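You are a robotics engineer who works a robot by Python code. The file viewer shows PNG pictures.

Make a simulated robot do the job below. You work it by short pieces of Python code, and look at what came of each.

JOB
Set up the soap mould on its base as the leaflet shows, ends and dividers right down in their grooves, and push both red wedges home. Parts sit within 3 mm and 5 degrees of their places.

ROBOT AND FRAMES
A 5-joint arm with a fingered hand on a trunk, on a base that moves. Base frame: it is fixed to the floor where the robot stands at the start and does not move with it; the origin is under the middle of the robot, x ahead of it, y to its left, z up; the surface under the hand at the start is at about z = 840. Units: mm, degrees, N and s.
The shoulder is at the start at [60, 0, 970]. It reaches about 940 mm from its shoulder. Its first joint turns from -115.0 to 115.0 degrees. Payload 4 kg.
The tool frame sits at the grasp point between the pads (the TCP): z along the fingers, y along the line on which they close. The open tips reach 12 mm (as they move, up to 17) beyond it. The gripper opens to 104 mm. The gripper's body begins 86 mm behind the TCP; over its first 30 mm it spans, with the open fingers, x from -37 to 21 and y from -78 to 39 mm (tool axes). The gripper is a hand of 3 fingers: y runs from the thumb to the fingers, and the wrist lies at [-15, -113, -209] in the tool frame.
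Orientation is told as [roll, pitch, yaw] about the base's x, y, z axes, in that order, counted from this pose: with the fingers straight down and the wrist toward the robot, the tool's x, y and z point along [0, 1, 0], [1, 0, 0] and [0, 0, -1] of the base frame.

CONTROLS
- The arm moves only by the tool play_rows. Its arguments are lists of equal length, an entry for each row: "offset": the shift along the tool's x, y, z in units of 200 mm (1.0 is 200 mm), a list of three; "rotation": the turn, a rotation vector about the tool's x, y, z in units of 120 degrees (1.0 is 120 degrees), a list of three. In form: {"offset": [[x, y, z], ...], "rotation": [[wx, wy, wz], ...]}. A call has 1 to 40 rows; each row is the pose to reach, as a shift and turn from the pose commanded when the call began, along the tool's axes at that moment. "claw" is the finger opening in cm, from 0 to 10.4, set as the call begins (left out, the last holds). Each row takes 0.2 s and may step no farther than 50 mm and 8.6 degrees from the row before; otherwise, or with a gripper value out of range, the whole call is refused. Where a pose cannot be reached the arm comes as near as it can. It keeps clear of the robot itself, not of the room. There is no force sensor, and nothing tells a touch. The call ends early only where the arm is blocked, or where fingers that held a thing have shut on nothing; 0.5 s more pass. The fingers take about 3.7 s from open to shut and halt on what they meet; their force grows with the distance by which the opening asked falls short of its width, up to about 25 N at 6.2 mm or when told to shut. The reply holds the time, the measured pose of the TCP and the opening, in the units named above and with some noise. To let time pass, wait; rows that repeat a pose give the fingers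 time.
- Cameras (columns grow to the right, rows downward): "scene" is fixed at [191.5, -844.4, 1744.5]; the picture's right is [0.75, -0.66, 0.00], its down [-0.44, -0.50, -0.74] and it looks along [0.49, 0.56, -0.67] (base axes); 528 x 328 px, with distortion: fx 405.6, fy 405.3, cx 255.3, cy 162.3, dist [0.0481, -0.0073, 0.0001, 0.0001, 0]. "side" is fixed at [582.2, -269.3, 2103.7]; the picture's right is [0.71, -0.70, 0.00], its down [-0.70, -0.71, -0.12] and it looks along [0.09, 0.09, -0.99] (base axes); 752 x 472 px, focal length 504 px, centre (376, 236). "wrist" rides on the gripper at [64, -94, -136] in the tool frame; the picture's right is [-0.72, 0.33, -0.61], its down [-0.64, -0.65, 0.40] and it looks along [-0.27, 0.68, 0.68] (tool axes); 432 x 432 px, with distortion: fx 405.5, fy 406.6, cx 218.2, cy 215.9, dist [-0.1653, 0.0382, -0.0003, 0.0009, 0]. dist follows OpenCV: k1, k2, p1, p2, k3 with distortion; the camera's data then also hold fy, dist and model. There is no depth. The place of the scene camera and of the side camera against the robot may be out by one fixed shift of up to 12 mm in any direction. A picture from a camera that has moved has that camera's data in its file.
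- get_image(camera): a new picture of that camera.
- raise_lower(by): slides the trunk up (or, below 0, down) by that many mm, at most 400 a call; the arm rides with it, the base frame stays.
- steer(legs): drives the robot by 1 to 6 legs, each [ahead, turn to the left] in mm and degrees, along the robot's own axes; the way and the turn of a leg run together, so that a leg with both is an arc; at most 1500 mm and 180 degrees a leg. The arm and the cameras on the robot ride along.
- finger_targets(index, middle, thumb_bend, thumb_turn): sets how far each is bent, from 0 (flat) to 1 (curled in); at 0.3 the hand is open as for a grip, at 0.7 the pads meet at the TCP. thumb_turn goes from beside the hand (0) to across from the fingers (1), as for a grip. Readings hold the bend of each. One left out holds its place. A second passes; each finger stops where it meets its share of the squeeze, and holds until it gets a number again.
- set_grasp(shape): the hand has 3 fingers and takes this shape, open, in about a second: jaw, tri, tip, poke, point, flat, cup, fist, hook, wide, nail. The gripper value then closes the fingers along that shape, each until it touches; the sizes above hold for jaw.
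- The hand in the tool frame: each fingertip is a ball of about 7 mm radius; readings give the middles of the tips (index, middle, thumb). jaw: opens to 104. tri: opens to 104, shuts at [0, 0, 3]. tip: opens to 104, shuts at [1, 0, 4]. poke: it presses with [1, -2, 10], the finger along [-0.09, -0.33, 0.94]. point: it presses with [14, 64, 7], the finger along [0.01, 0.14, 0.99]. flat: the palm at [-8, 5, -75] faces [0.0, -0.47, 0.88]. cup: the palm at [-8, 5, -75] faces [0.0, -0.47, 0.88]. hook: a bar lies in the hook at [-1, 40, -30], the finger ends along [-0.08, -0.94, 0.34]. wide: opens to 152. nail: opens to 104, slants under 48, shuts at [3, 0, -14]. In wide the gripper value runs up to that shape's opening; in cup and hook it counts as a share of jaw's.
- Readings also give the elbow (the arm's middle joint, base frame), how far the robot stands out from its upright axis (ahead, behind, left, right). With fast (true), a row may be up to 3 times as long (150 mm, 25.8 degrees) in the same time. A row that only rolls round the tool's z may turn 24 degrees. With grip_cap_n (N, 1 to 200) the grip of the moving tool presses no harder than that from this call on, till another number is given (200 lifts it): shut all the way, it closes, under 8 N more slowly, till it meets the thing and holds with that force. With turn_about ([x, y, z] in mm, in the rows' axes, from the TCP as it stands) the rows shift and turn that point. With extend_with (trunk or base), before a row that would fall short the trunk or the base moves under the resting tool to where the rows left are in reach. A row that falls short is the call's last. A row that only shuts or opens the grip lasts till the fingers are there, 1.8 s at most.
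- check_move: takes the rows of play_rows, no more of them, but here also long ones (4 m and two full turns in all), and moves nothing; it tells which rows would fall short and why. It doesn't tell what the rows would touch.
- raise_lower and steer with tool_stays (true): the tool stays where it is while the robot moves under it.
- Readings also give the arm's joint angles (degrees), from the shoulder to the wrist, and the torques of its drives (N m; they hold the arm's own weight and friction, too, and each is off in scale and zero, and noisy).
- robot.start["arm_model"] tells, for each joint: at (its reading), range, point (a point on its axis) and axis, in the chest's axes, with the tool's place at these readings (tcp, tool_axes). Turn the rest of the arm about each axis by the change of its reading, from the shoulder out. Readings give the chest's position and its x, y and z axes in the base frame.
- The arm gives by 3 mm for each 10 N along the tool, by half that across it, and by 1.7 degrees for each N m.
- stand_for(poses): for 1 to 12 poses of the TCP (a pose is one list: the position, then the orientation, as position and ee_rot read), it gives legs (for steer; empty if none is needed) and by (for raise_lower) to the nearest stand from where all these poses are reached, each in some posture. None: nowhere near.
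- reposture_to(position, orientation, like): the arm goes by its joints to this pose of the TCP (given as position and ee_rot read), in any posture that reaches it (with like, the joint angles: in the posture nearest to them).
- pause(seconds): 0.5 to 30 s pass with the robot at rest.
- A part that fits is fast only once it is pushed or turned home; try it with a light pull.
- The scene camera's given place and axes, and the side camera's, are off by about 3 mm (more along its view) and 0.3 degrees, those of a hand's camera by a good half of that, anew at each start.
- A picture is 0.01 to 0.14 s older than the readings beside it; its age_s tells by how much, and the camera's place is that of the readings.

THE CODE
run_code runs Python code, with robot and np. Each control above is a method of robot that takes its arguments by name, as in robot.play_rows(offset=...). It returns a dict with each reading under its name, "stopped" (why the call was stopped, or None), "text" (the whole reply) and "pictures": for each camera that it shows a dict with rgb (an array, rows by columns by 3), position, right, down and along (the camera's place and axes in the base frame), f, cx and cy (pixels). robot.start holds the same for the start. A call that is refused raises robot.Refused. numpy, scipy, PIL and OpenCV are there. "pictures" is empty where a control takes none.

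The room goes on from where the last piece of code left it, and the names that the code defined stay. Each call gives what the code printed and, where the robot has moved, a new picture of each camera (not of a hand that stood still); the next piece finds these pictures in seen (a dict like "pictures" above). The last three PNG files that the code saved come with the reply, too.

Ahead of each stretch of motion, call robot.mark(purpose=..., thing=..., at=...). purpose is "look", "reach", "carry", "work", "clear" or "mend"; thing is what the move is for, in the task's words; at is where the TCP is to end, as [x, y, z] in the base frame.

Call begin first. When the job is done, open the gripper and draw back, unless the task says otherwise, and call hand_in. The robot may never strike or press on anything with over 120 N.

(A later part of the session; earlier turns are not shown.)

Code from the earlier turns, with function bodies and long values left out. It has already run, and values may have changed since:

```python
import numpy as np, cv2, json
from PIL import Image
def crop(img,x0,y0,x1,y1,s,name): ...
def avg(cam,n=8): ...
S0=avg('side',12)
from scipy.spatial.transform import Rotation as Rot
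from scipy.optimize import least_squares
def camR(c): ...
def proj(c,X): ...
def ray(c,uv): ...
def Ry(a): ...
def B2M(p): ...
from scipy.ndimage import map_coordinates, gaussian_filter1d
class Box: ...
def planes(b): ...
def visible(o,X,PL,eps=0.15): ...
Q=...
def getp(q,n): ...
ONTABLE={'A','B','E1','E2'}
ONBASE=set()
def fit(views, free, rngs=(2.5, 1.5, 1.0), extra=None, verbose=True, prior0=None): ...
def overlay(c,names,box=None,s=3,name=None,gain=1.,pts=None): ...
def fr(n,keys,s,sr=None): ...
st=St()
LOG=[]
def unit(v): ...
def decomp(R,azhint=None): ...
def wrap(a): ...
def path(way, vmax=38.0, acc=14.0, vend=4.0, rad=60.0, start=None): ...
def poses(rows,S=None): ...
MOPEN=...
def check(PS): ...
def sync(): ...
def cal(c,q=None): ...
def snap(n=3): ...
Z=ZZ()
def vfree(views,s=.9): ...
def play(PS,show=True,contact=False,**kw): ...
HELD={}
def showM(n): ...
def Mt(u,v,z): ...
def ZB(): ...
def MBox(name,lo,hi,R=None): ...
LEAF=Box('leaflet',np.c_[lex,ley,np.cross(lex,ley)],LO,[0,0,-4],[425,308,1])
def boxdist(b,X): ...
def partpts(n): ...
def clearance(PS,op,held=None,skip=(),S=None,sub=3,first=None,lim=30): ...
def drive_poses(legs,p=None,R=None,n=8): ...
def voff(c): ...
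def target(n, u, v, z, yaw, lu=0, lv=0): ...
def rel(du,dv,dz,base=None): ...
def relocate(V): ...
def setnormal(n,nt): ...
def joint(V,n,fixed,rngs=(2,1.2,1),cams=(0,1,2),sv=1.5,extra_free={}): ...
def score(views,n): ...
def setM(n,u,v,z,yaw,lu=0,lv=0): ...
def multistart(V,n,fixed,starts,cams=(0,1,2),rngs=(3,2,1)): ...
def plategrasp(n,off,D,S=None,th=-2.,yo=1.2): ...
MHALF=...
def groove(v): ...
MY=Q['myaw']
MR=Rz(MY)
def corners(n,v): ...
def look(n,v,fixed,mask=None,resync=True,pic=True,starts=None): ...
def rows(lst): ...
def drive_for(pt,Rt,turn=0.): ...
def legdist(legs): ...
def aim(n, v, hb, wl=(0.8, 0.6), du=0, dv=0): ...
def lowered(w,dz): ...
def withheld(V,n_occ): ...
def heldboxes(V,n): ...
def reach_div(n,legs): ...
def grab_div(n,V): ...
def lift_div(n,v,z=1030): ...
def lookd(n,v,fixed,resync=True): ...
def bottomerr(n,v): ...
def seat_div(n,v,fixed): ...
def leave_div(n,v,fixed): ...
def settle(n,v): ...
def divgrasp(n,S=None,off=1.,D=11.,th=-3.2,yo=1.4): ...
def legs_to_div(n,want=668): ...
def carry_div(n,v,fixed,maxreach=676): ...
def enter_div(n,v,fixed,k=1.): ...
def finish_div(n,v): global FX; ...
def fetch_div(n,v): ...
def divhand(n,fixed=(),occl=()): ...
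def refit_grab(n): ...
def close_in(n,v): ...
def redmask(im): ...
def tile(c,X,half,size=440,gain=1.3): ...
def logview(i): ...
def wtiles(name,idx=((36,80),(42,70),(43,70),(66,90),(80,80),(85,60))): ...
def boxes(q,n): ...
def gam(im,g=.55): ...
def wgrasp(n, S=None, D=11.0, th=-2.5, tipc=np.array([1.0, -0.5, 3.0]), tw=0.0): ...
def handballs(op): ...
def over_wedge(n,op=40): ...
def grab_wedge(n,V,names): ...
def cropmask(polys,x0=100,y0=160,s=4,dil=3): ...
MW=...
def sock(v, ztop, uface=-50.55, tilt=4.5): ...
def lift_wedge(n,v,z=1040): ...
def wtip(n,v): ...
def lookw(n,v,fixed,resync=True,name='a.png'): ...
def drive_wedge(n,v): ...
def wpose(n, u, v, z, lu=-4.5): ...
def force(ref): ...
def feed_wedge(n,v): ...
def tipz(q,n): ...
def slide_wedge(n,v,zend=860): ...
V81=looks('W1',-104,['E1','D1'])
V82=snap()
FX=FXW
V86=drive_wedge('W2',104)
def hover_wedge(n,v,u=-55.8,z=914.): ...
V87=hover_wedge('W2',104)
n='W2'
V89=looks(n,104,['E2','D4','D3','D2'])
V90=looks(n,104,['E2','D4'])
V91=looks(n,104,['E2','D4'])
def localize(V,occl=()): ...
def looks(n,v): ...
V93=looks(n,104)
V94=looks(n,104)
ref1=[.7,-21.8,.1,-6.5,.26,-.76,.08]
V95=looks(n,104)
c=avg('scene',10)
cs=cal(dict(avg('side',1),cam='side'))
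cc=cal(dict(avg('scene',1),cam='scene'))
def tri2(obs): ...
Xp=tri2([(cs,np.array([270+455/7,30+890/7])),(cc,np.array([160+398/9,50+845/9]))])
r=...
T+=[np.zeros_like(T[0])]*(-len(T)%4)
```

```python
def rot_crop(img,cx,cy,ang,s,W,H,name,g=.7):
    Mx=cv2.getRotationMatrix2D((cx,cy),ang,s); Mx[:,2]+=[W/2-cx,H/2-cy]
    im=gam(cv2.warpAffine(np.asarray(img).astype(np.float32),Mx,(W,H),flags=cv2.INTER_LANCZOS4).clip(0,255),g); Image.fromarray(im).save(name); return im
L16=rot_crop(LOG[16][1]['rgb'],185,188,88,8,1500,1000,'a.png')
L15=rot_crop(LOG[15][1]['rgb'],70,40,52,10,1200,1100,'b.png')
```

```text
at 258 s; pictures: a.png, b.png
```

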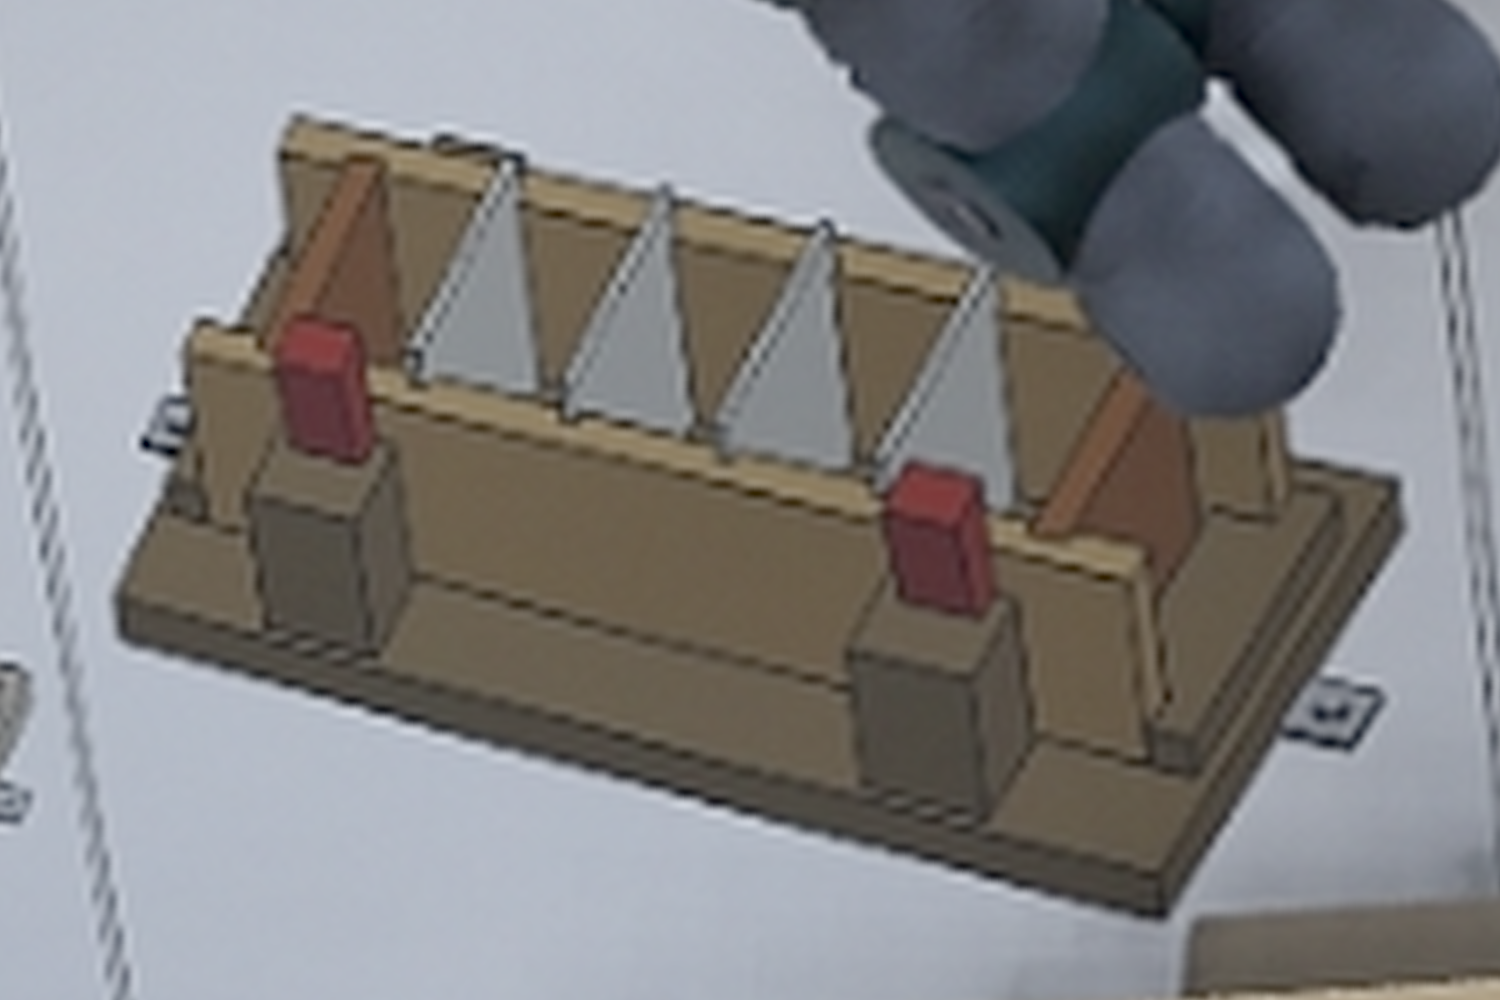

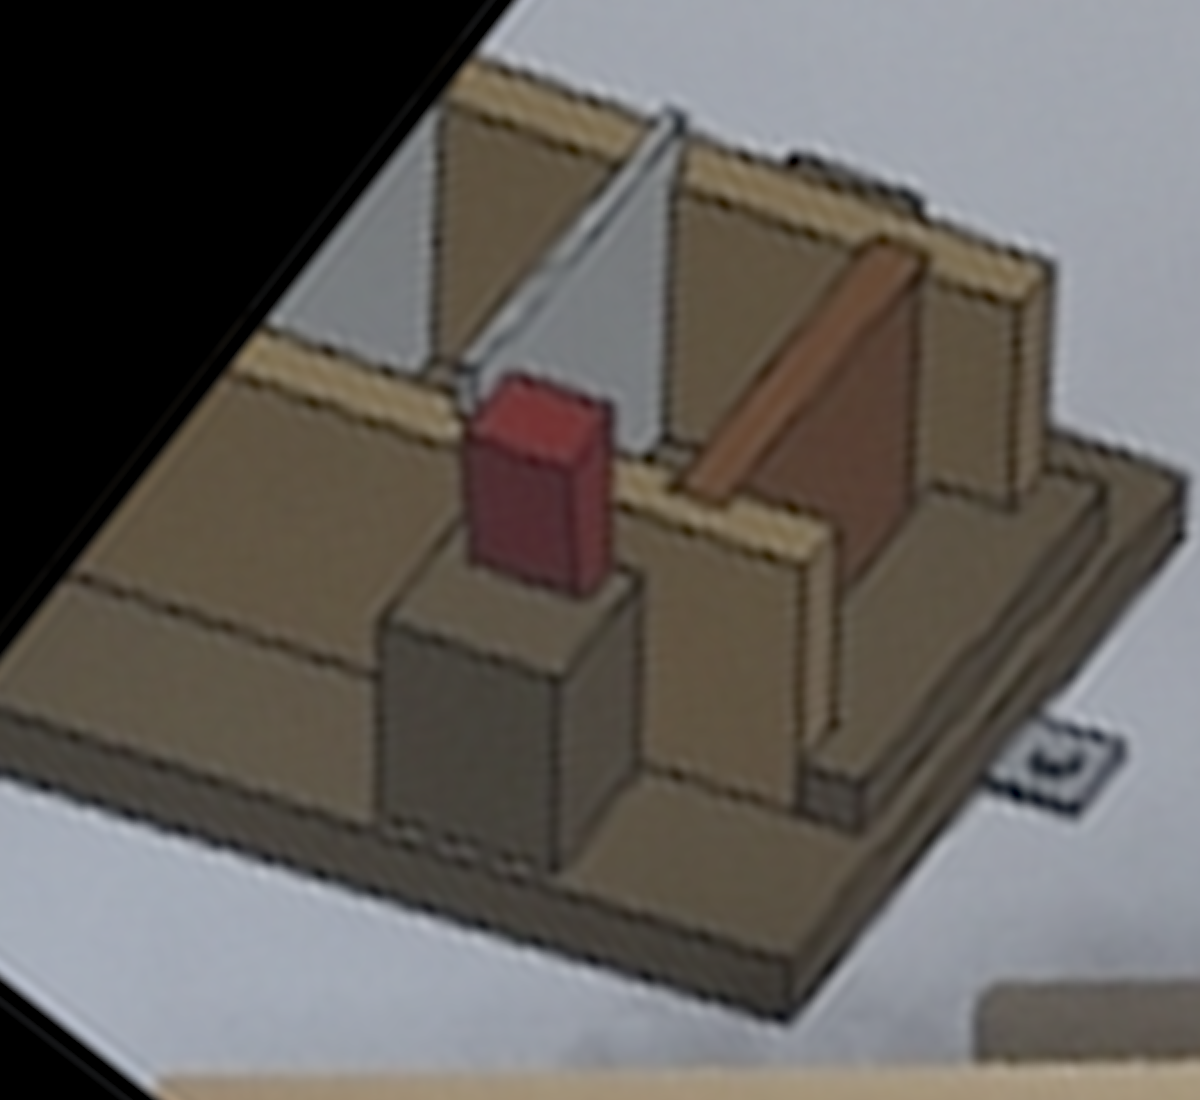

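```python
from scipy.ndimage import gaussian_filter
def unrot(P,cx,cy,ang,s,W,H):
    Mx=cv2.getRotationMatrix2D((cx,cy),ang,s); Mx[:,2]+=[W/2-cx,H/2-cy]; Mi=cv2.invertAffineTransform(Mx); return np.c_[P,np.ones(len(P))]@Mi.T+.5
zb=ZB()
C16=[((-95,180,zb),(116,598)),((-95,180,zb-17),(121,637)),((-95,-180,zb),(1157,872)),((-95,-180,zb-17),(1163,917)),((95,-180,zb),(1397,482)),((95,-180,zb-17),(1404,523)),
((-90,124,zb+55),(248,494)),((-90,84,zb+55),(352,516)),((-90,84,zb),(368,650)),((-90,-84,zb+55),(848,652)),((-90,-124,zb+55),(969,680)),((-90,-124,zb),(987,822)),((-50.5,-124,zb+55),(1016,601)),
((-47.6,160,zb+70),(188,352)),((-47.6,-160,zb+70),(1124,578)),((68.4,160,zb+70),(298,119)),((52.4,160,zb+70),(282,152))]
X=np.array([c[0] for c in C16]); U=unrot(np.array([c[1] for c in C16],float),185,188,88,8,1500,1000)
c16=dict(LOG[16][1],cam='wrist'); c16=cal(c16)
print([B2M(v).round(1) for v in LEAF.V])
```

```text
[array([130.6, 360.1, 838. ]), array([126.3, 360.3, 840.5]), array([ 283.6,  353. , 1105.2]), array([ 279.3,  353.2, 1107.7]), array([111.1, -64.5, 838. ]), array([106.8, -64.3, 840.5]), array([ 264.2,  -71.5, 1105.2]), array([ 259.8,  -71.3, 1107.7])]
at 258 s; pictures: none, as the robot has not moved
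```

```python
LO=LEAF.V[1]; Lx=unit(LEAF.V[5]-LEAF.V[1]); Ly=unit(LEAF.V[3]-LEAF.V[1]); Ln=np.cross(Lx,Ly)
def onleaf(c,uv):
    o,d=ray(c,np.array(uv)); P=o+d*((LO-o)@Ln)/(d@Ln); return np.array([(P-LO)@Lx,(P-LO)@Ly])
def leaf2px(c,ab): return proj(c,LO+ab[:,:1]*Lx+ab[:,1:]*Ly)
AB=np.array([onleaf(c16,u) for u in U]); Xn=lambda X:np.c_[(X-[0,0,890])/100,np.ones(len(X))]
A0=np.linalg.lstsq(Xn(X),AB,rcond=None)[0]; print(A0.round(2),np.abs(Xn(X)@A0-AB).max())
dview=unit(np.cross(A0[:3,0],A0[:3,1])); print('view from',dview)
qL=dict(Q); q0=dict(Q)
setM('A',-39.6,0,926,0); setM('B',60.4,0,926,180)
for m,v in(('E1',-130),('E2',130),('D1',-78),('D2',-26),('D3',26),('D4',78)): setM(m,10.4,v,930,-90)
setM('W1',-58.5,-104,953,0,-4.5); setM('W2',-58.5,104,953,0,-4.5); Q['WW']=12.; Q['WT']=10.7; qL=dict(Q); Q.update(q0)
names=['M','A','B','E1','E2','D1','D2','D3','D4','W1','W2']; BB=[(m,i,b) for m in names for i,b in enumerate(boxes(qL,m))]; PL=[planes(b) for _,_,b in BB]; eye=Mt(0,0,890)+MR@dview*1e5
def edgepts(a,b,step=2.):
    a=np.array(a,float);b=np.array(b,float); m=max(2,int(np.linalg.norm(a-b)/step)); P=np.linspace(a,b,m+2)[1:-1]; return P[visible(eye,np.array([Mt(*p) for p in P]),PL,.8)]
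EL=[]
for s in(1,-1):
    for v in(84,124): EL+=[((-90,s*v,zb),(-90,s*v,zb+55)),((-90,s*v,zb+55),(-50.5,s*v,zb+55))]
    EL+=[((-90,s*84,zb+55),(-90,s*124,zb+55)),((-50.5,s*104-20,zb),(-50.5,s*104-20,zb+55)),((-90,s*104-20,zb),(-50.5,s*104-20,zb)),((-47.6,s*160,zb),(-47.6,s*160,zb+70))]
EL+=[((u,160,z),(u,-160,z)) for u,z in((-47.6,zb),(-47.6,zb+70),(52.4,zb+70),(68.4,zb+70))]+[((-95,180,zb),(-95,-180,zb)),((-95,-180,zb),(95,-180,zb)),((52.4,-160,zb+14),(52.4,-160,zb+70))]
PE=np.vstack([edgepts(a,b) for a,b in EL])
def wedgepts(m):
    V=np.array([B2M(v) for v in boxes(qL,m)[0].V]); return np.vstack([edgepts(V[i],V[j],1.) for i,j in((1,3),(1,5),(3,7),(5,7))]),np.vstack([edgepts(V[i],V[j],1.) for i,j in((0,1),(2,3),(4,5))])
from scipy.optimize import minimize
def ridge(c):
    g=np.log(np.asarray(c['rgb'],float)[...,0]+10); g=cv2.resize(g,None,fx=4,fy=4,interpolation=cv2.INTER_CUBIC)
    return gaussian_filter(cv2.morphologyEx(g,cv2.MORPH_BLACKHAT,cv2.getStructuringElement(cv2.MORPH_ELLIPSE,(13,13))),1.5)
def val(Rg,uv): return map_coordinates(Rg,[uv[:,1]*4-.5,uv[:,0]*4-.5],order=1,mode='constant')
def draw(c,x,P): Y=Xn(P); return leaf2px(c,A0[3]+((Y@(A0+x[:8].reshape(4,2)))-A0[3])/(1+Y[:,:3]@x[8:]*.02)[:,None])
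def leaffit(c,x0=None):
    Rg=ridge(c); x=np.zeros(11) if x0 is None else x0
    for sg in(3,.01): Rs=gaussian_filter(Rg,sg); x=minimize(lambda x:-val(Rs,draw(c,x,PE)).mean()*100+.05*(x[8:]**2).sum(),x,method='Powell').x
    out=[]
    for m in('W1','W2'):
        top,vert=wedgepts(m); best=max(((val(Rg,draw(c,x,top+[du,dv,dz])).sum()+val(Rg,draw(c,x,vert+[du,dv,0])).sum(),du,dv,dz) for du in np.arange(-1.5,1.6,.5) for dv in(-.5,0,.5) for dz in np.arange(-8,6,.25))); out.append(best); print(m,'u %.1f dv %.1f top z %.1f'%(-58.5+best[1],best[2],953+best[3]),'score',round(best[0],1))
    return x,out
x16,o16=leaffit(c16); print(x16.round(2))
def showleaf(c,x,o,cx,cy,ang,s,W,H,name):
    im=rot_crop(c['rgb'],cx,cy,ang,s,W,H,name).copy(); Mx=cv2.getRotationMatrix2D((cx,cy),ang,s); Mx[:,2]+=[W/2-cx,H/2-cy]
    for P,col in[(PE,(0,255,0))]+[(wedgepts(m)[0]+b[1:],(0,255,255)) for m,b in zip(('W1','W2'),o)]+[(wedgepts(m)[0]+[0,0,-4],(255,255,0)) for m in('W1','W2')]:
        for p in np.c_[draw(c,x,P)-.5,np.ones(len(P))]@Mx.T: cv2.circle(im,(int(p[0]),int(p[1])),1,col,-1)
    Image.fromarray(im).save(name)
showleaf(c16,x16,o16,185,188,88,8,1500,1000,'a.png')
c15=cal(dict(LOG[15][1],cam='wrist')); x0=x16.copy()
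P=np.array([[-90,-124,zb+55]]); x0[6:8]+=onleaf(c15,unrot(np.array([[560.,678]]),70,40,52,10,1200,1100)[0])-onleaf(c15,draw(c15,x16,P)[0])
x15,o15=leaffit(c15,x0); showleaf(c15,x15,o15,70,40,52,10,1200,1100,'b.png')
```

```text
[[ 14.54  19.57]
 [-30.51   9.3 ]
 [  0.02  25.73]
 [183.77  78.51]] 0.8107214411773498
view from [-0.69 -0.33  0.64]
W1 u -57.0 dv 0.5 top z 950.5 score 44.3
W2 u -58.0 dv 0.5 top z 953.8 score 28.1
[-0.25  0.3  -0.15  0.04  0.01 -0.12 -0.36 -0.08 -0.1   0.02  0.6 ]
W1 u -57.0 dv 0.5 top z 950.8 score 48.7
W2 u -57.0 dv 0.5 top z 958.8 score 0.0
at 258 s; pictures: a.png, b.png
```

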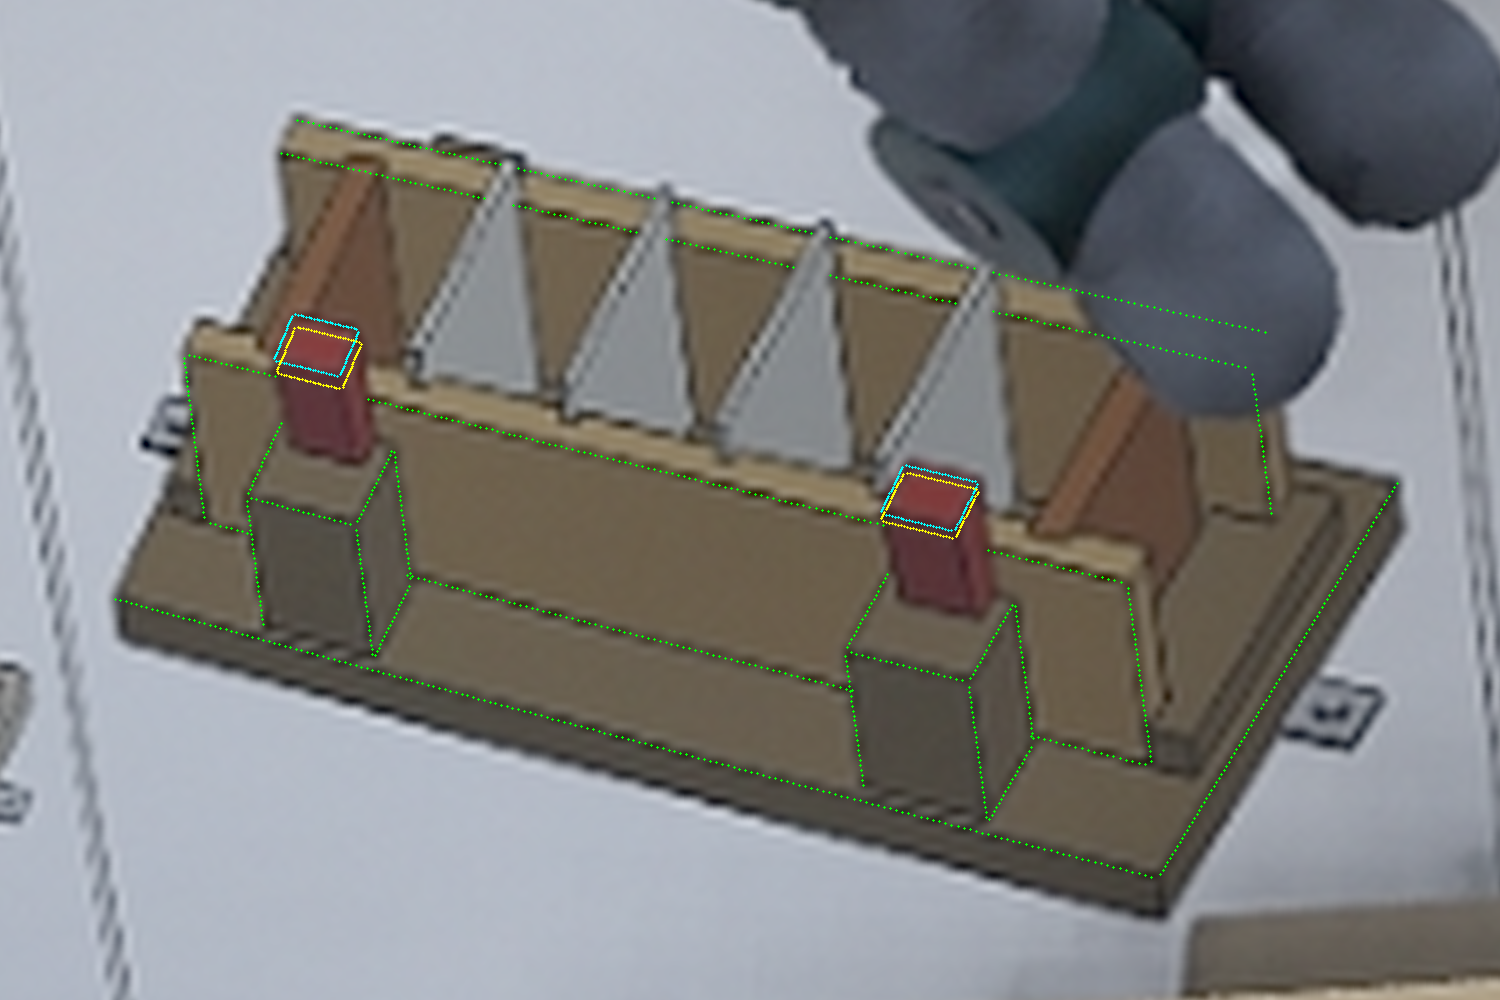

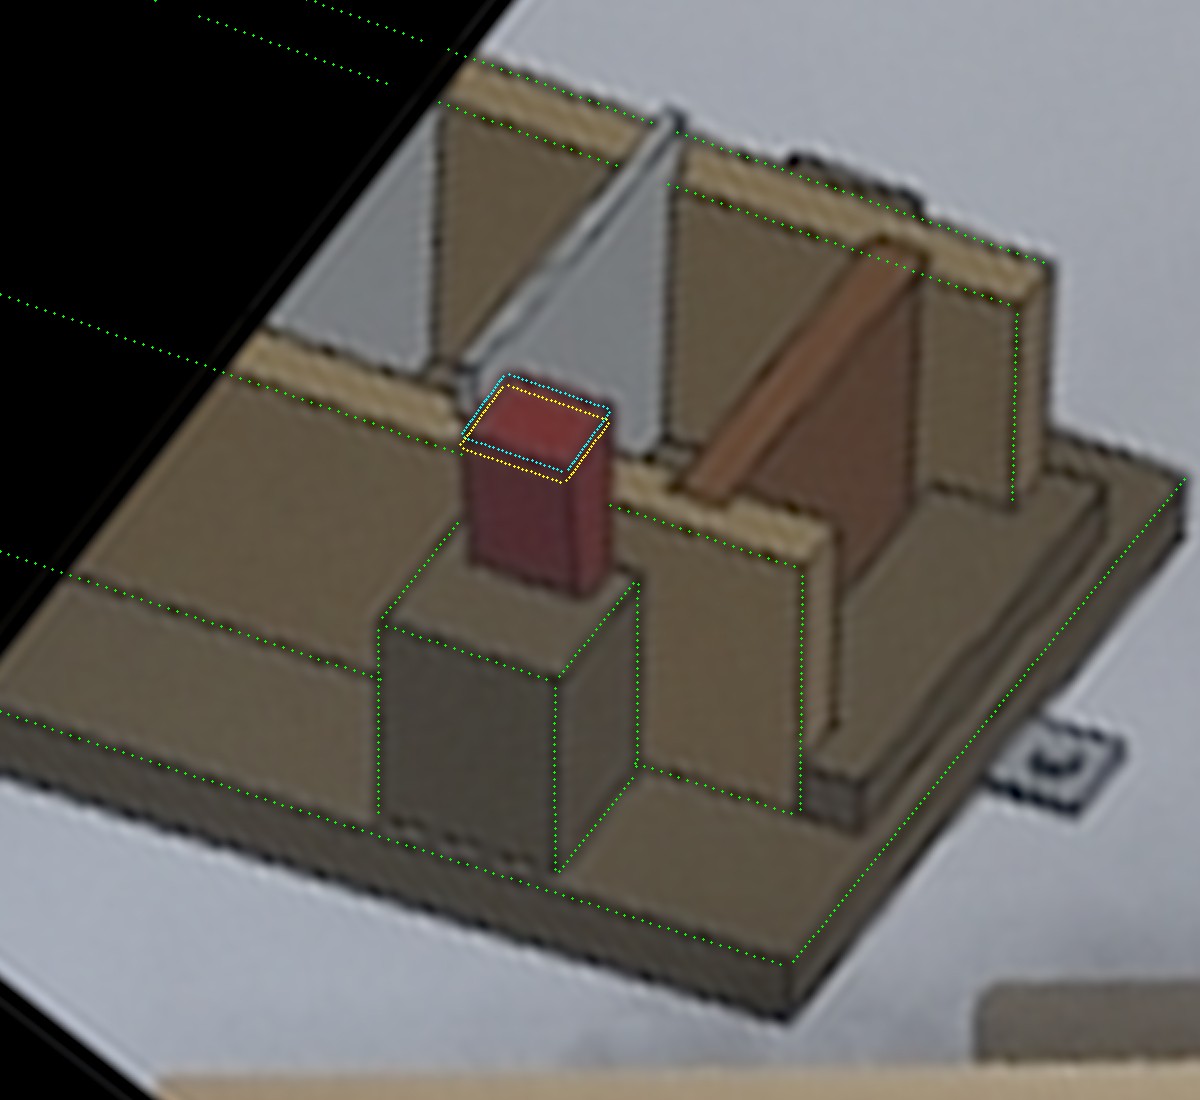

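```python
import time
def leafboxes(P):
    I=np.eye(3); B=[]
    def add(k,lo,hi): B.append((k,Box('',I,np.array([0,0,zb]),np.minimum(lo,hi),np.maximum(lo,hi))))
    add(0,[-95,-180,-P['bh']],[95,180,0]); ua=P['ua']
    for s in(1,-1):
        add(0,[68.6,s*89,0],[90,s*119,55]); add(0,[-31,s*142.5,0],[51,s*161.3,14]); add(0,[-47.5,s*161.3,0],[68.4,s*174,14]); add(0,[P['k0'],s*84,0],[P['k1'],s*124,P['kh']])
        add(2,[-37,s*124,0],[58,s*136,70.02])
        b=Box('',Ry(-4.5),np.array([ua-P['wt']+P['wu'],s*104,P['wz']]),[-P['wt'],-P['ww'],-92],[P['wt'],P['ww'],0],7.24); b.V[[4,6]]-=Ry(-4.5)[:,0]*7.24; B.append((4,b))
    add(1,[ua,-160,0],[ua+16,160,70]); add(1,[P['ub'],-160,0],[P['ub']+16,160,70])
    for v in(-78,-26,26,78): add(3,[-37,v-2,0],[58,v+2,P['dh']])
    return B
def leafrender(P,A,a,b):
    d=unit(np.cross(A[:3,0],A[:3,1])); G=np.stack(np.meshgrid(a,b),-1); O=(G-A[3])@np.linalg.pinv(A[:3])*100+[0,0,890]
    dep=np.full(G.shape[:2],-1e9); cls=np.full(G.shape[:2],15); fid=np.zeros(G.shape[:2])
    for k,bx in leafboxes(P):
        ab=Xn(bx.V)@A; i0,i1=np.searchsorted(a,[ab[:,0].min(),ab[:,0].max()]); j0,j1=np.searchsorted(b,[ab[:,1].min(),ab[:,1].max()]); sl=(slice(j0,j1),slice(i0,i1))
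        if i1<=i0 or j1<=j0: continue
        N,D=planes(bx); den=N@d; t=(D-O[sl]@N.T)/den; to=np.where(den>0,t,1e9); f=to.argmin(-1); to=to.min(-1); hit=(to>np.where(den<0,t,-1e9).max(-1))&(to>dep[sl])
        dep[sl][hit]=to[hit]; cl_=k*3+np.abs(N).argmax(1); cls[sl][hit]=cl_[f[hit]]; fid[sl][hit]=(cl_*1000+np.round(D)*.37+1)[f[hit]]
    e=np.zeros(cls.shape,np.float32); dx=fid[:,1:]!=fid[:,:-1]; dy=fid[1:]!=fid[:-1]; e[:,1:][dx]=1; e[:,:-1][dx]=1; e[1:][dy]=1; e[:-1][dy]=1
    return cls,e
def leafmatch(c,x,v,half=(24,24),name=None):
    A=A0+x[:8].reshape(4,2); cen=onleaf(c,draw(c,x,np.array([[-55,v,915.]]))[0]); A[3]+=cen-(Xn(np.array([[-55,v,915.]]))@A)[0]; h=.11
    a=np.arange(cen[0]-half[0]-2,cen[0]+half[0]+2,h); b=np.arange(cen[1]-half[1]-2,cen[1]+half[1]+2,h)
    q=leaf2px(c,cen+np.array([[1,1],[1,-1],[-1,1],[-1,-1]])*half); lo=np.clip(q.min(0),1,431).astype(int); hi=np.clip(q.max(0),1,431).astype(int)
    px=np.array([(i,j) for i in range(lo[0],hi[0]) for j in range(lo[1],hi[1]) if not MHALF[j,i]]); ab=np.array([onleaf(c,p+.5) for p in px]); ok=(np.abs(ab-cen)<half).all(1); px=px[ok]; ab=ab[ok]
    Y=np.asarray(c['rgb'],float)[px[:,1],px[:,0]]; Y=np.c_[Y@[.3,.59,.11],.35*(Y[:,0]-Y[:,1])]; co=[(ab[:,1]-b[0])/h,(ab[:,0]-a[0])/h]
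    P0=dict(bh=17.,ua=-47.6,ub=52.4,k0=-90.,k1=-50.5,kh=55.,wt=10.7,wu=0.,ww=12.,wz=953.,dh=84.); keys=['wz','wt','ww','wu','dh','k1']; sig=np.array([10,.4,.3,.3,1,.5])
    def res(z):
        P=dict(P0); P.update({k:P0[k]+z[8+i] for i,k in enumerate(keys)}); A_=A.copy(); A_[:3]+=z[:6].reshape(3,2)*.6; A_[3]+=z[6:8]*.3-(Xn(np.array([[-55,v,915.]]))[0,:3]@(z[:6].reshape(3,2)*.6))
        cls,e=leafrender(P,A_,a,b); F=[map_coordinates(cv2.GaussianBlur(m,(0,0),s/h),co,order=1) for m,s in[((cls==k).astype(np.float32),.42) for k in range(16)]+[(e,.42),(e,.9)]]
        F=np.array(F).T; r=(F@np.linalg.lstsq(F,Y,rcond=None)[0]-Y).ravel()/6; return np.r_[r,z[8:]/sig*2,z[:6]*2]
    z=np.zeros(8+len(keys))
    for it in range(5):
        r=res(z); J=np.array([(res(z+.4*e_)-res(z-.4*e_))/.8 for e_ in np.eye(len(z))]).T; z-=np.linalg.lstsq(J,r,rcond=None)[0]
    print({k:round(P0[k]+z[8+i],2) for i,k in enumerate(keys)},'sd wz %.2f'%np.sqrt(np.linalg.inv(J.T@J)[8,8]),'rms %.1f'%(6*r.std()),z[:8].round(1))
t0=time.time(); leafmatch(c15,x15,-104); print(time.time()-t0); leafmatch(c16,x16,-104); leafmatch(c16,x16,104)
```

```text
{'wz': np.float64(951.87), 'wt': np.float64(10.74), 'ww': np.float64(11.74), 'wu': np.float64(-0.08), 'dh': np.float64(84.18), 'k1': np.float64(-50.31)} sd wz 0.13 rms 3.4 [ 0.5  0.1 -0.2  0.1  0.3  0.5  0.4  0.4]
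19.652111053466797
{'wz': np.float64(951.79), 'wt': np.float64(10.74), 'ww': np.float64(11.84), 'wu': np.float64(0.01), 'dh': np.float64(84.09), 'k1': np.float64(-50.39)} sd wz 0.14 rms 4.2 [ 0.3 -0.   0.1 -0.1  0.3  0.7  0.4  0.6]
{'wz': np.float64(951.43), 'wt': np.float64(10.67), 'ww': np.float64(11.61), 'wu': np.float64(0.06), 'dh': np.float64(84.44), 'k1': np.float64(-50.7)} sd wz 0.16 rms 8.4 [ 0.3 -0.4 -0.2 -0.   0.1  0.9 -0.3  0.9]
at 258 s; pictures: none, as the robot has not moved
```

```python
robot.mark(purpose='work',thing='red wedge',at=rel(0,0,-1.5)[0].tolist())
play(rows([rel(-.2,-.2,-2),rel(-.4,-.3,-4.2)]),contact=True); force(ref1); V96=looks(n,104)
res=clearance(rows([rel(0,0,-3)]),34,skip=(n,))
```

```text
t 259.3 stopped None | p [551.58 -65.28 926.15] M [-59.73 103.4  926.15] rpy [ 29.39  -1.85 -84.64] grip 17.8
  base M [-502.47  816.74] h -83.65 S [-494.24  758.07 1089.8 ] e 2.7 q [-24.7, 55.7, 0.0, 65.7, 0.0, 11.2, 41.8] tq [2.52, -19.38, 0.26, -4.07, 0.25, -0.08, -0.07] tips [[-0.4, 15.8, 3.6], [-8.7, -3.0, -59.4], [2.5, -17.2, 1.8]]
  meas-cmd (M) [ 0.29 -1.19  3.01] rot [-0.16 -0.06 -0.1 ]
  upward force from elbow, wrist torque [5.02 4.15]
in hand [ 12.51   1.67 -19.92] normal in tool [0.9075, -0.0146, 0.4199] up [0.4201, 0.0314, -0.9069]
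tool [-59.45 104.91 925.31]
  tip u -51.03 dv -0.24 z 856.3 | top z 948.8 lean [-4.52  0.13] yaw -0.17
clearance {'hand-M': (2.8, 1), 'hand-A': (2.3, 1), 'hand-E2': (12.3, 1), 'hand-D4': (12.2, 1)} rows 1 max reach 621
at 259 s; pictures: scene, wrist, side, a.png
```

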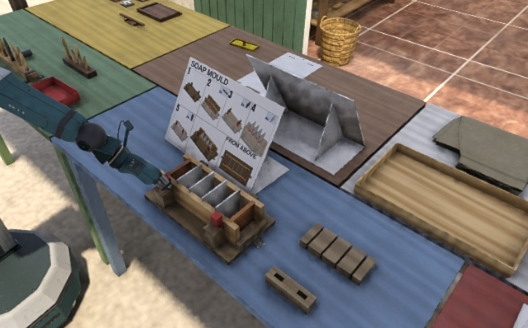

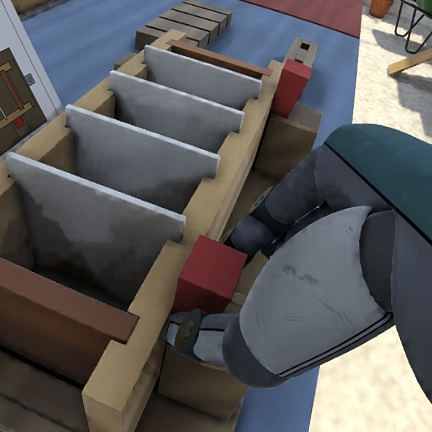

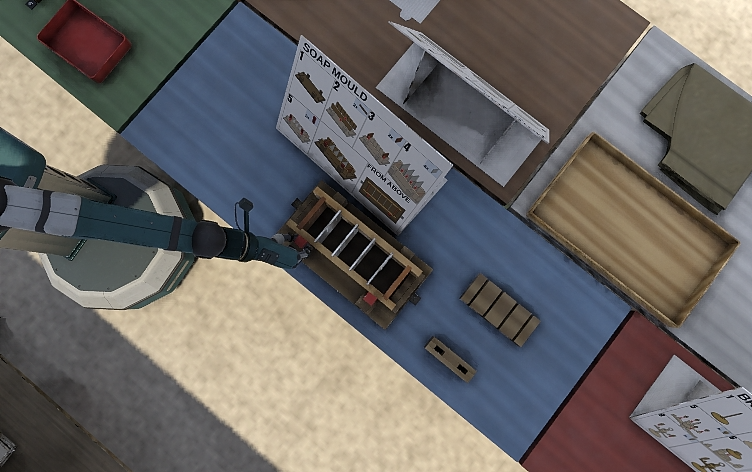

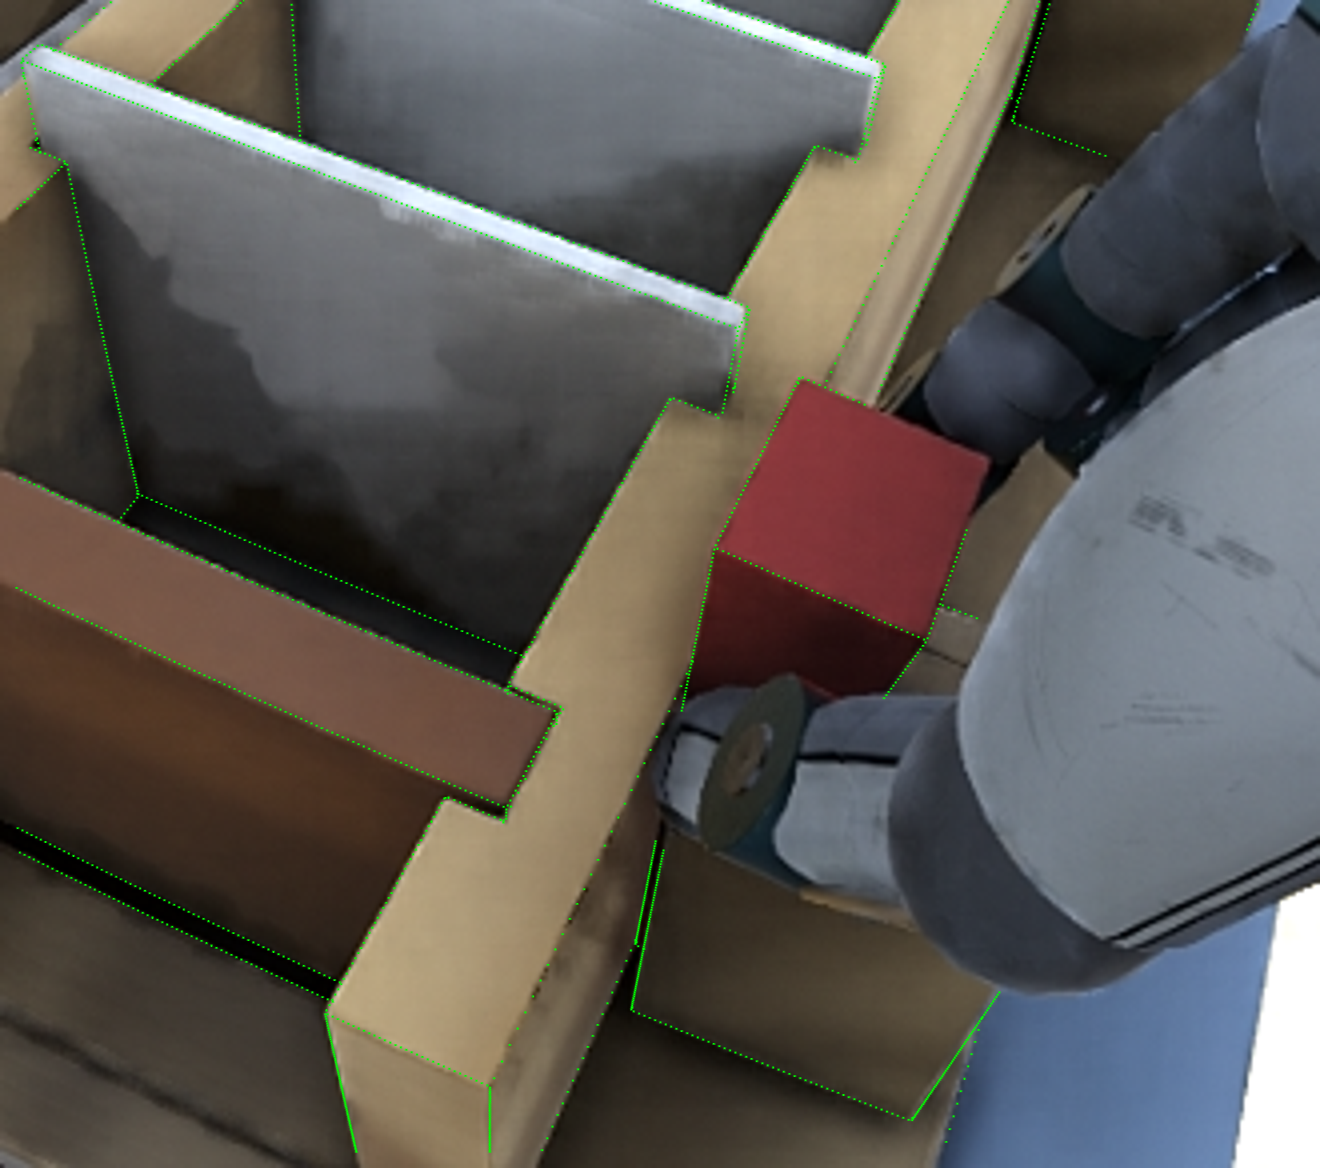

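```python
robot.mark(purpose='clear',thing='red wedge',at=rel(-6,0,75)[0].tolist())
play(rows([rel(-1.2,0,1.)]),claw=3.8,contact=True); sync()
PS=poses(path([rel(-1.5,0,40)+(20,),rel(-5,0,75)],vmax=22,acc=8,vend=3)); res=clearance(PS,38); play(PS)
V97=snap(8); V97[2]['mask']=MHALF; FX=[m for m in FX if m!='W2']+['W2']; print(localize(V97,boxes(Q,'W2')))
overlay(V97[2],FX,(0,80,330,432),3.6,'a.png',1.3);
```

```text
t 260.1 stopped None | p [549.28 -66.18 923.17] M [-62.13 102.77 923.17] rpy [ 29.37  -1.76 -84.73] grip 35.3
  base M [-502.4   816.44] h -83.68 S [-495.09  757.22 1089.7 ] e 1.2 q [-24.6, 55.8, 0.0, 65.8, 0.0, 11.1, 41.7] tq [1.04, -21.39, 0.11, -6.22, 0.26, -0.71, 0.0] tips [[-0.1, 26.2, 3.6], [-9.0, -3.5, -54.4], [0.6, -26.6, 2.6]]
  meas-cmd (M) [-1.47 -2.14 -3.14] rot [ 0.09  0.01 -0.15]
clearance {'hand-M': (5.2, 1), 'hand-A': (5.0, 1), 'hand-E2': (15.0, 1), 'hand-D4': (15.1, 1), 'hand-W2': (6.5, 1)} rows 7 max reach 624
t 261.9 stopped None | p [544.66 -66.57 998.83] M [-66.76 102.91 998.83] rpy [ 29.26  -1.86 -84.77] grip 38.8
  base M [-502.39  816.49] h -83.66 S [-495.96  756.74 1089.7 ] e -0.3 q [-24.3, 49.2, 0.0, 65.1, 0.0, 18.4, 41.5] tq [0.83, -20.69, 0.16, -6.52, 0.26, -0.56, 0.02] tips [[-0.1, 26.2, 3.6], [-9.5, -4.8, -46.9], [0.2, -27.6, 3.2]]
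  meas-cmd (M) [1.12 0.44 2.03] rot [-0.11  0.11  0.25]
[-0.56  1.49 -0.18]
at 262 s; pictures: scene, wrist, side, a.png
```

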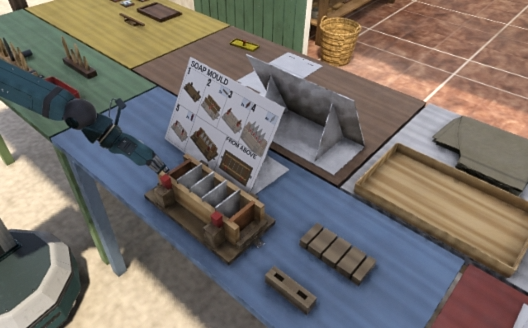

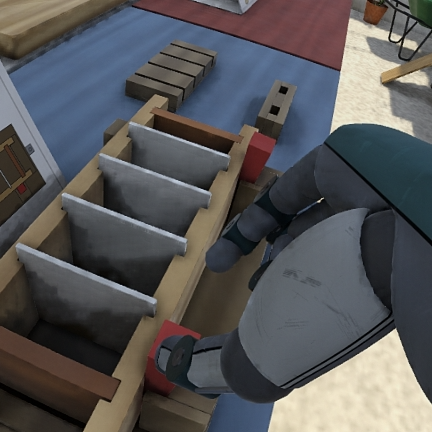

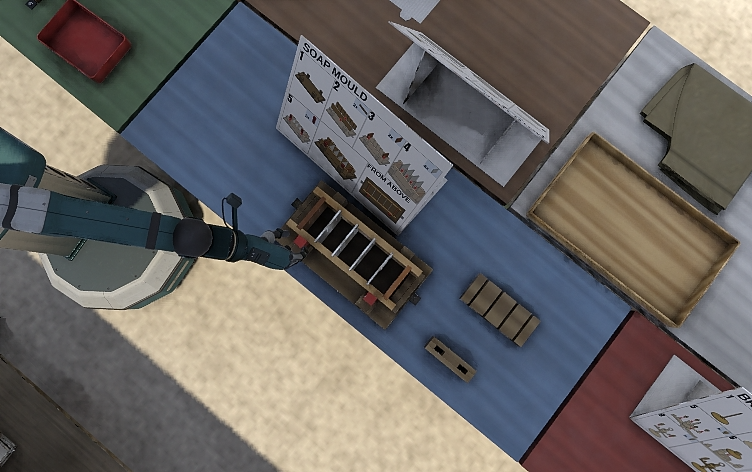

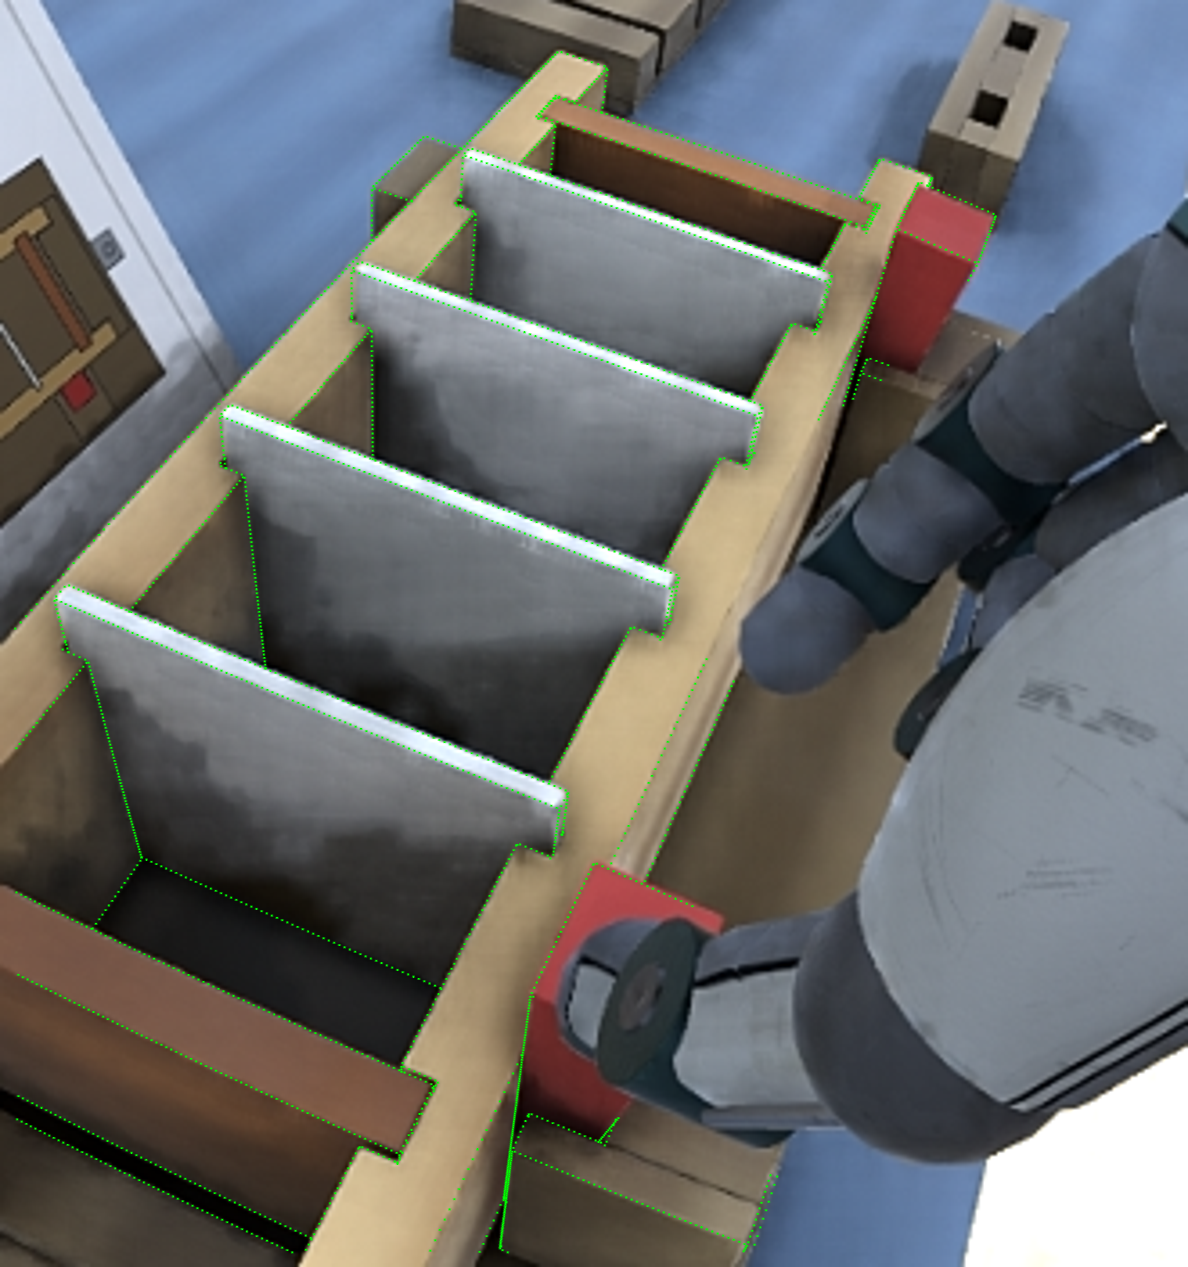

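```python
QF=dict(Q); ONB0=set(ONBASE); parts=['A','B','E1','E2','D1','D2','D3','D4']
for m in parts: Q[m+'.z']=float(getp(Q,m)[0][2] if m not in ONBASE else boxes(Q,m)[0].V[:,2].max()); ONBASE.discard(m); ONTABLE.discard(m)
no2=[m for m in FX if m!='W2']
def heldbox(V,h):
    p,R=V[2]['tool']; p=p+voff(V[2]); q=dict(Q); e=Rot.from_matrix(R@h[1]).as_euler('xyz',degrees=True); q.update(zip(['W2.'+k for k in'xyzrpw'],np.r_[p+R@h[0],e])); return boxes(q,'W2')
h2=(np.array([6.3,.5,-6.9]),HELD['W2'][1])
vw=[(c,FX) for c in V97]+[(V96[2],FX),(dict(V87[2],occl=heldbox(V87,h2)),no2),(dict(V86[2],occl=heldbox(V86,h2)),no2),(V82[2],no2),(V81[2],no2)]
f={**vfree(vw,2.5)}
for m in parts+['W1','W2']: f.update(fr(m,'xyzrpw',3,2))
fit(vw,f,(1.2,.8),prior0=Z,verbose=False)
for m in parts+['W1','W2']:
    t,R=getp(Q,m); H={'A':Q['SH'],'B':Q['SH'],'E':Q['EH'],'D':Q['DH'],'W':Q['WH']}[m[0]]; print(m,'centre',B2M(t-R[:,2]*H/2)[:2],'top z %.1f'%t[2],'bottom above floor %.1f'%((t-R[:,2]*H)[2]-ZB()),'yaw %.1f'%wrap(Q[m+'.w']-MY),'lean',np.degrees((R[:,2]@MR)[:2]))
crop(gam(np.asarray(V97[2]['rgb'],float),.8),0,80,330,432,3.6,'a.png')
```

```text
A centre [-39.82   0.4 ] top z 926.5 bottom above floor 0.6 yaw -0.1 lean [0.16 0.07]
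B centre [60.12  0.35] top z 926.6 bottom above floor 0.7 yaw 179.9 lean [0.12 0.06]
E1 centre [   9.96 -129.79] top z 926.9 bottom above floor 0.6 yaw -89.6 lean [-0.53  0.16]
E2 centre [ 10.14 130.2 ] top z 927.0 bottom above floor 0.8 yaw -89.9 lean [-0.55  0.03]
D1 centre [  9.83 -78.14] top z 940.7 bottom above floor 0.4 yaw -90.2 lean [0.1 0.2]
D2 centre [  9.88 -25.58] top z 940.8 bottom above floor 0.4 yaw -89.8 lean [-0.06  0.49]
D3 centre [ 9.5 26.7] top z 940.7 bottom above floor 0.4 yaw -90.2 lean [0.27 0.45]
D4 centre [ 9.36 78.43] top z 940.6 bottom above floor 0.2 yaw -90.1 lean [0.42 0.29]
W1 centre [ -55.02 -103.82] top z 949.1 bottom above floor 0.2 yaw 0.0 lean [-4.56  0.15]
W2 centre [-54.59 103.08] top z 948.7 bottom above floor -0.2 yaw 0.0 lean [-4.66  0.56]
at 262 s; pictures: a.png
```

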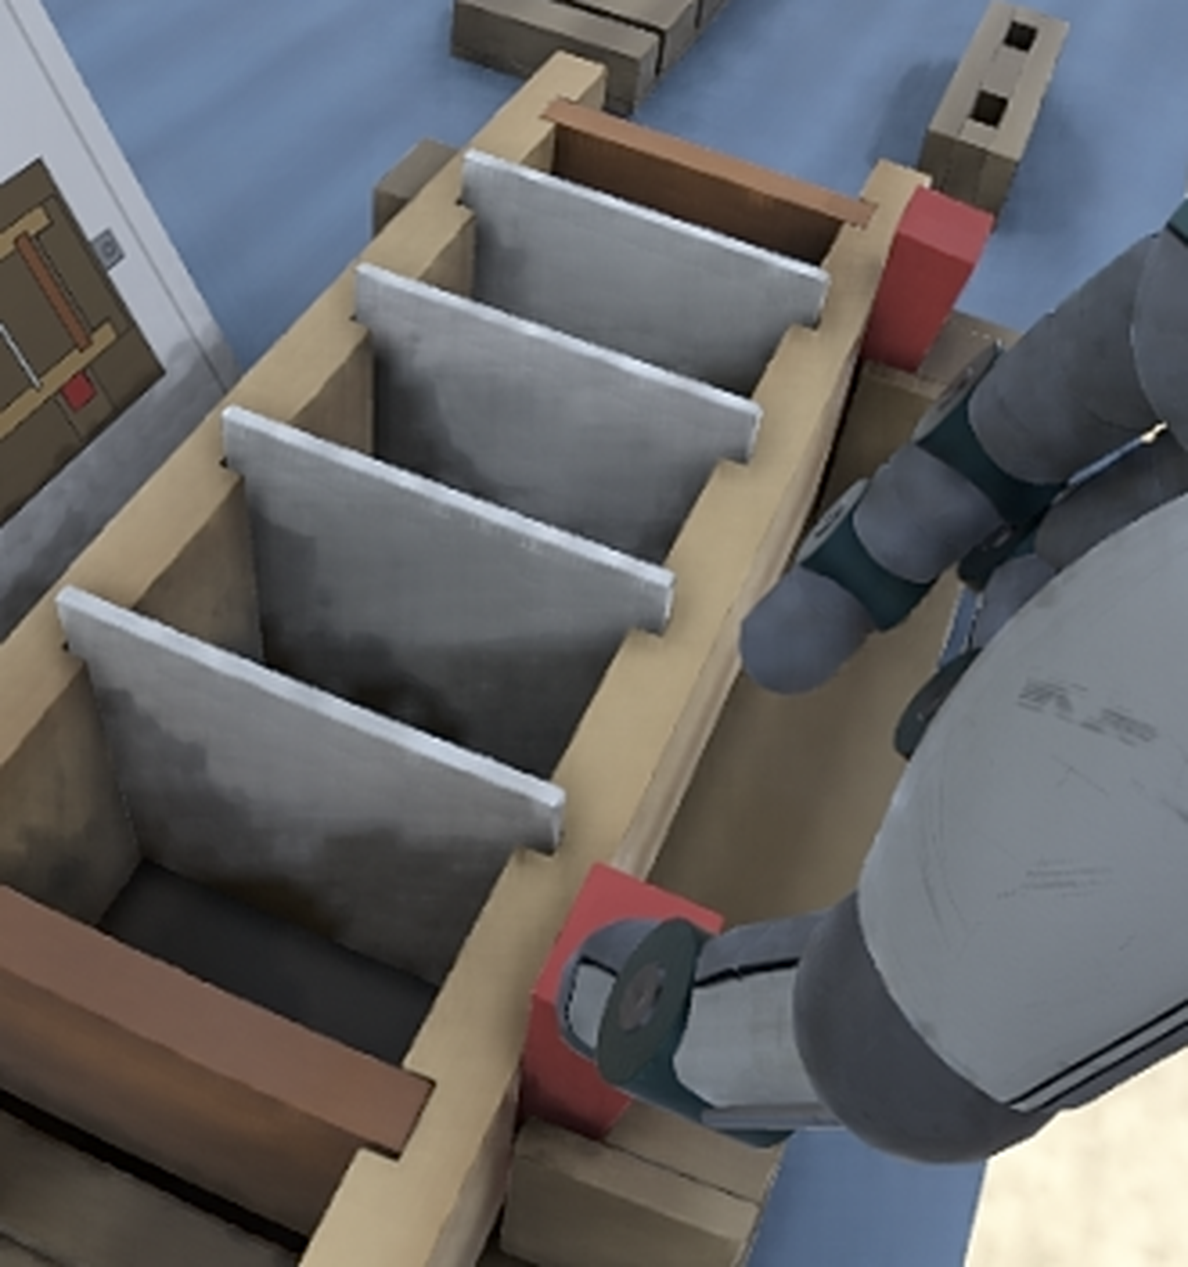

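```python
sync(); _,b_,g_=decomp(st.cmd[1]); pe=Mt(-170,260,1100)
PS=poses(path([rel(-10,15,55)+(40,),(pe,b_,g_)],vmax=28,acc=8,vend=3)); res=clearance(PS,104,lim=60); assert min([x[0] for x in res.values()]+[99])>15 and not check(PS)
robot.mark(purpose='clear',thing='soap mould',at=pe.tolist()); play(PS,claw=10.4)
V98=snap(8); V98[2]['mask']=MOPEN
vw=[(c,FX) for c in V98[:2]]; fit(vw,{**fr('W1','xyz',1),**fr('W2','xyz',1),**fr('A','xyw',1),**fr('B','xyw',1)},(1,.8),verbose=False)
for m in('A','B','W1','W2'): showM(m)
crop(V98[1]['rgb'],120,40,340,290,5,'a.png'); crop(V98[0]['rgb'],255,150,455,340,6,'b.png')
Image.fromarray(np.vstack([np.asarray(S0['rgb']),np.asarray(V98[0]['rgb'])]).astype(np.uint8)).resize((1128,1416),Image.BICUBIC).save('c.png')
```

```text
clearance {'hand-D3': (60.0, 1)} rows 12 max reach 624
t 264.8 stopped None | p [ 422.17   76.   1102.07] M [-172.27  258.46 1102.07] rpy [ 29.07  -1.97 -85.71] grip 98.0
  base M [-502.44  816.49] h -83.66 S [-495.46  757.06 1089.7 ] e 0.6 q [-23.2, 11.6, 0.0, 107.7, 0.0, 13.3, 41.3] tq [0.89, -12.38, 0.14, -6.03, 0.27, -0.68, 0.03] tips [[0.0, 58.8, 2.4], [-9.5, -4.8, -46.9], [0.3, -58.4, 1.4]]
  meas-cmd (M) [-2.27 -1.54  2.07] rot [-0.1   0.2  -0.13]
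A M pos [-39.7   -0.03 926.53] yaw -0.10 top leans (u,v) deg [0.16 0.07]
B M pos [ 60.21   0.47 926.57] yaw 179.87 top leans (u,v) deg [0.12 0.06]
W1 M pos [ -58.53 -104.23  948.91] yaw 0.01 top leans (u,v) deg [-4.56  0.15]
W2 M pos [-58.17 103.6  948.51] yaw 0.04 top leans (u,v) deg [-4.66  0.56]
at 265 s; pictures: scene, wrist, side, a.png, b.png, c.png
```

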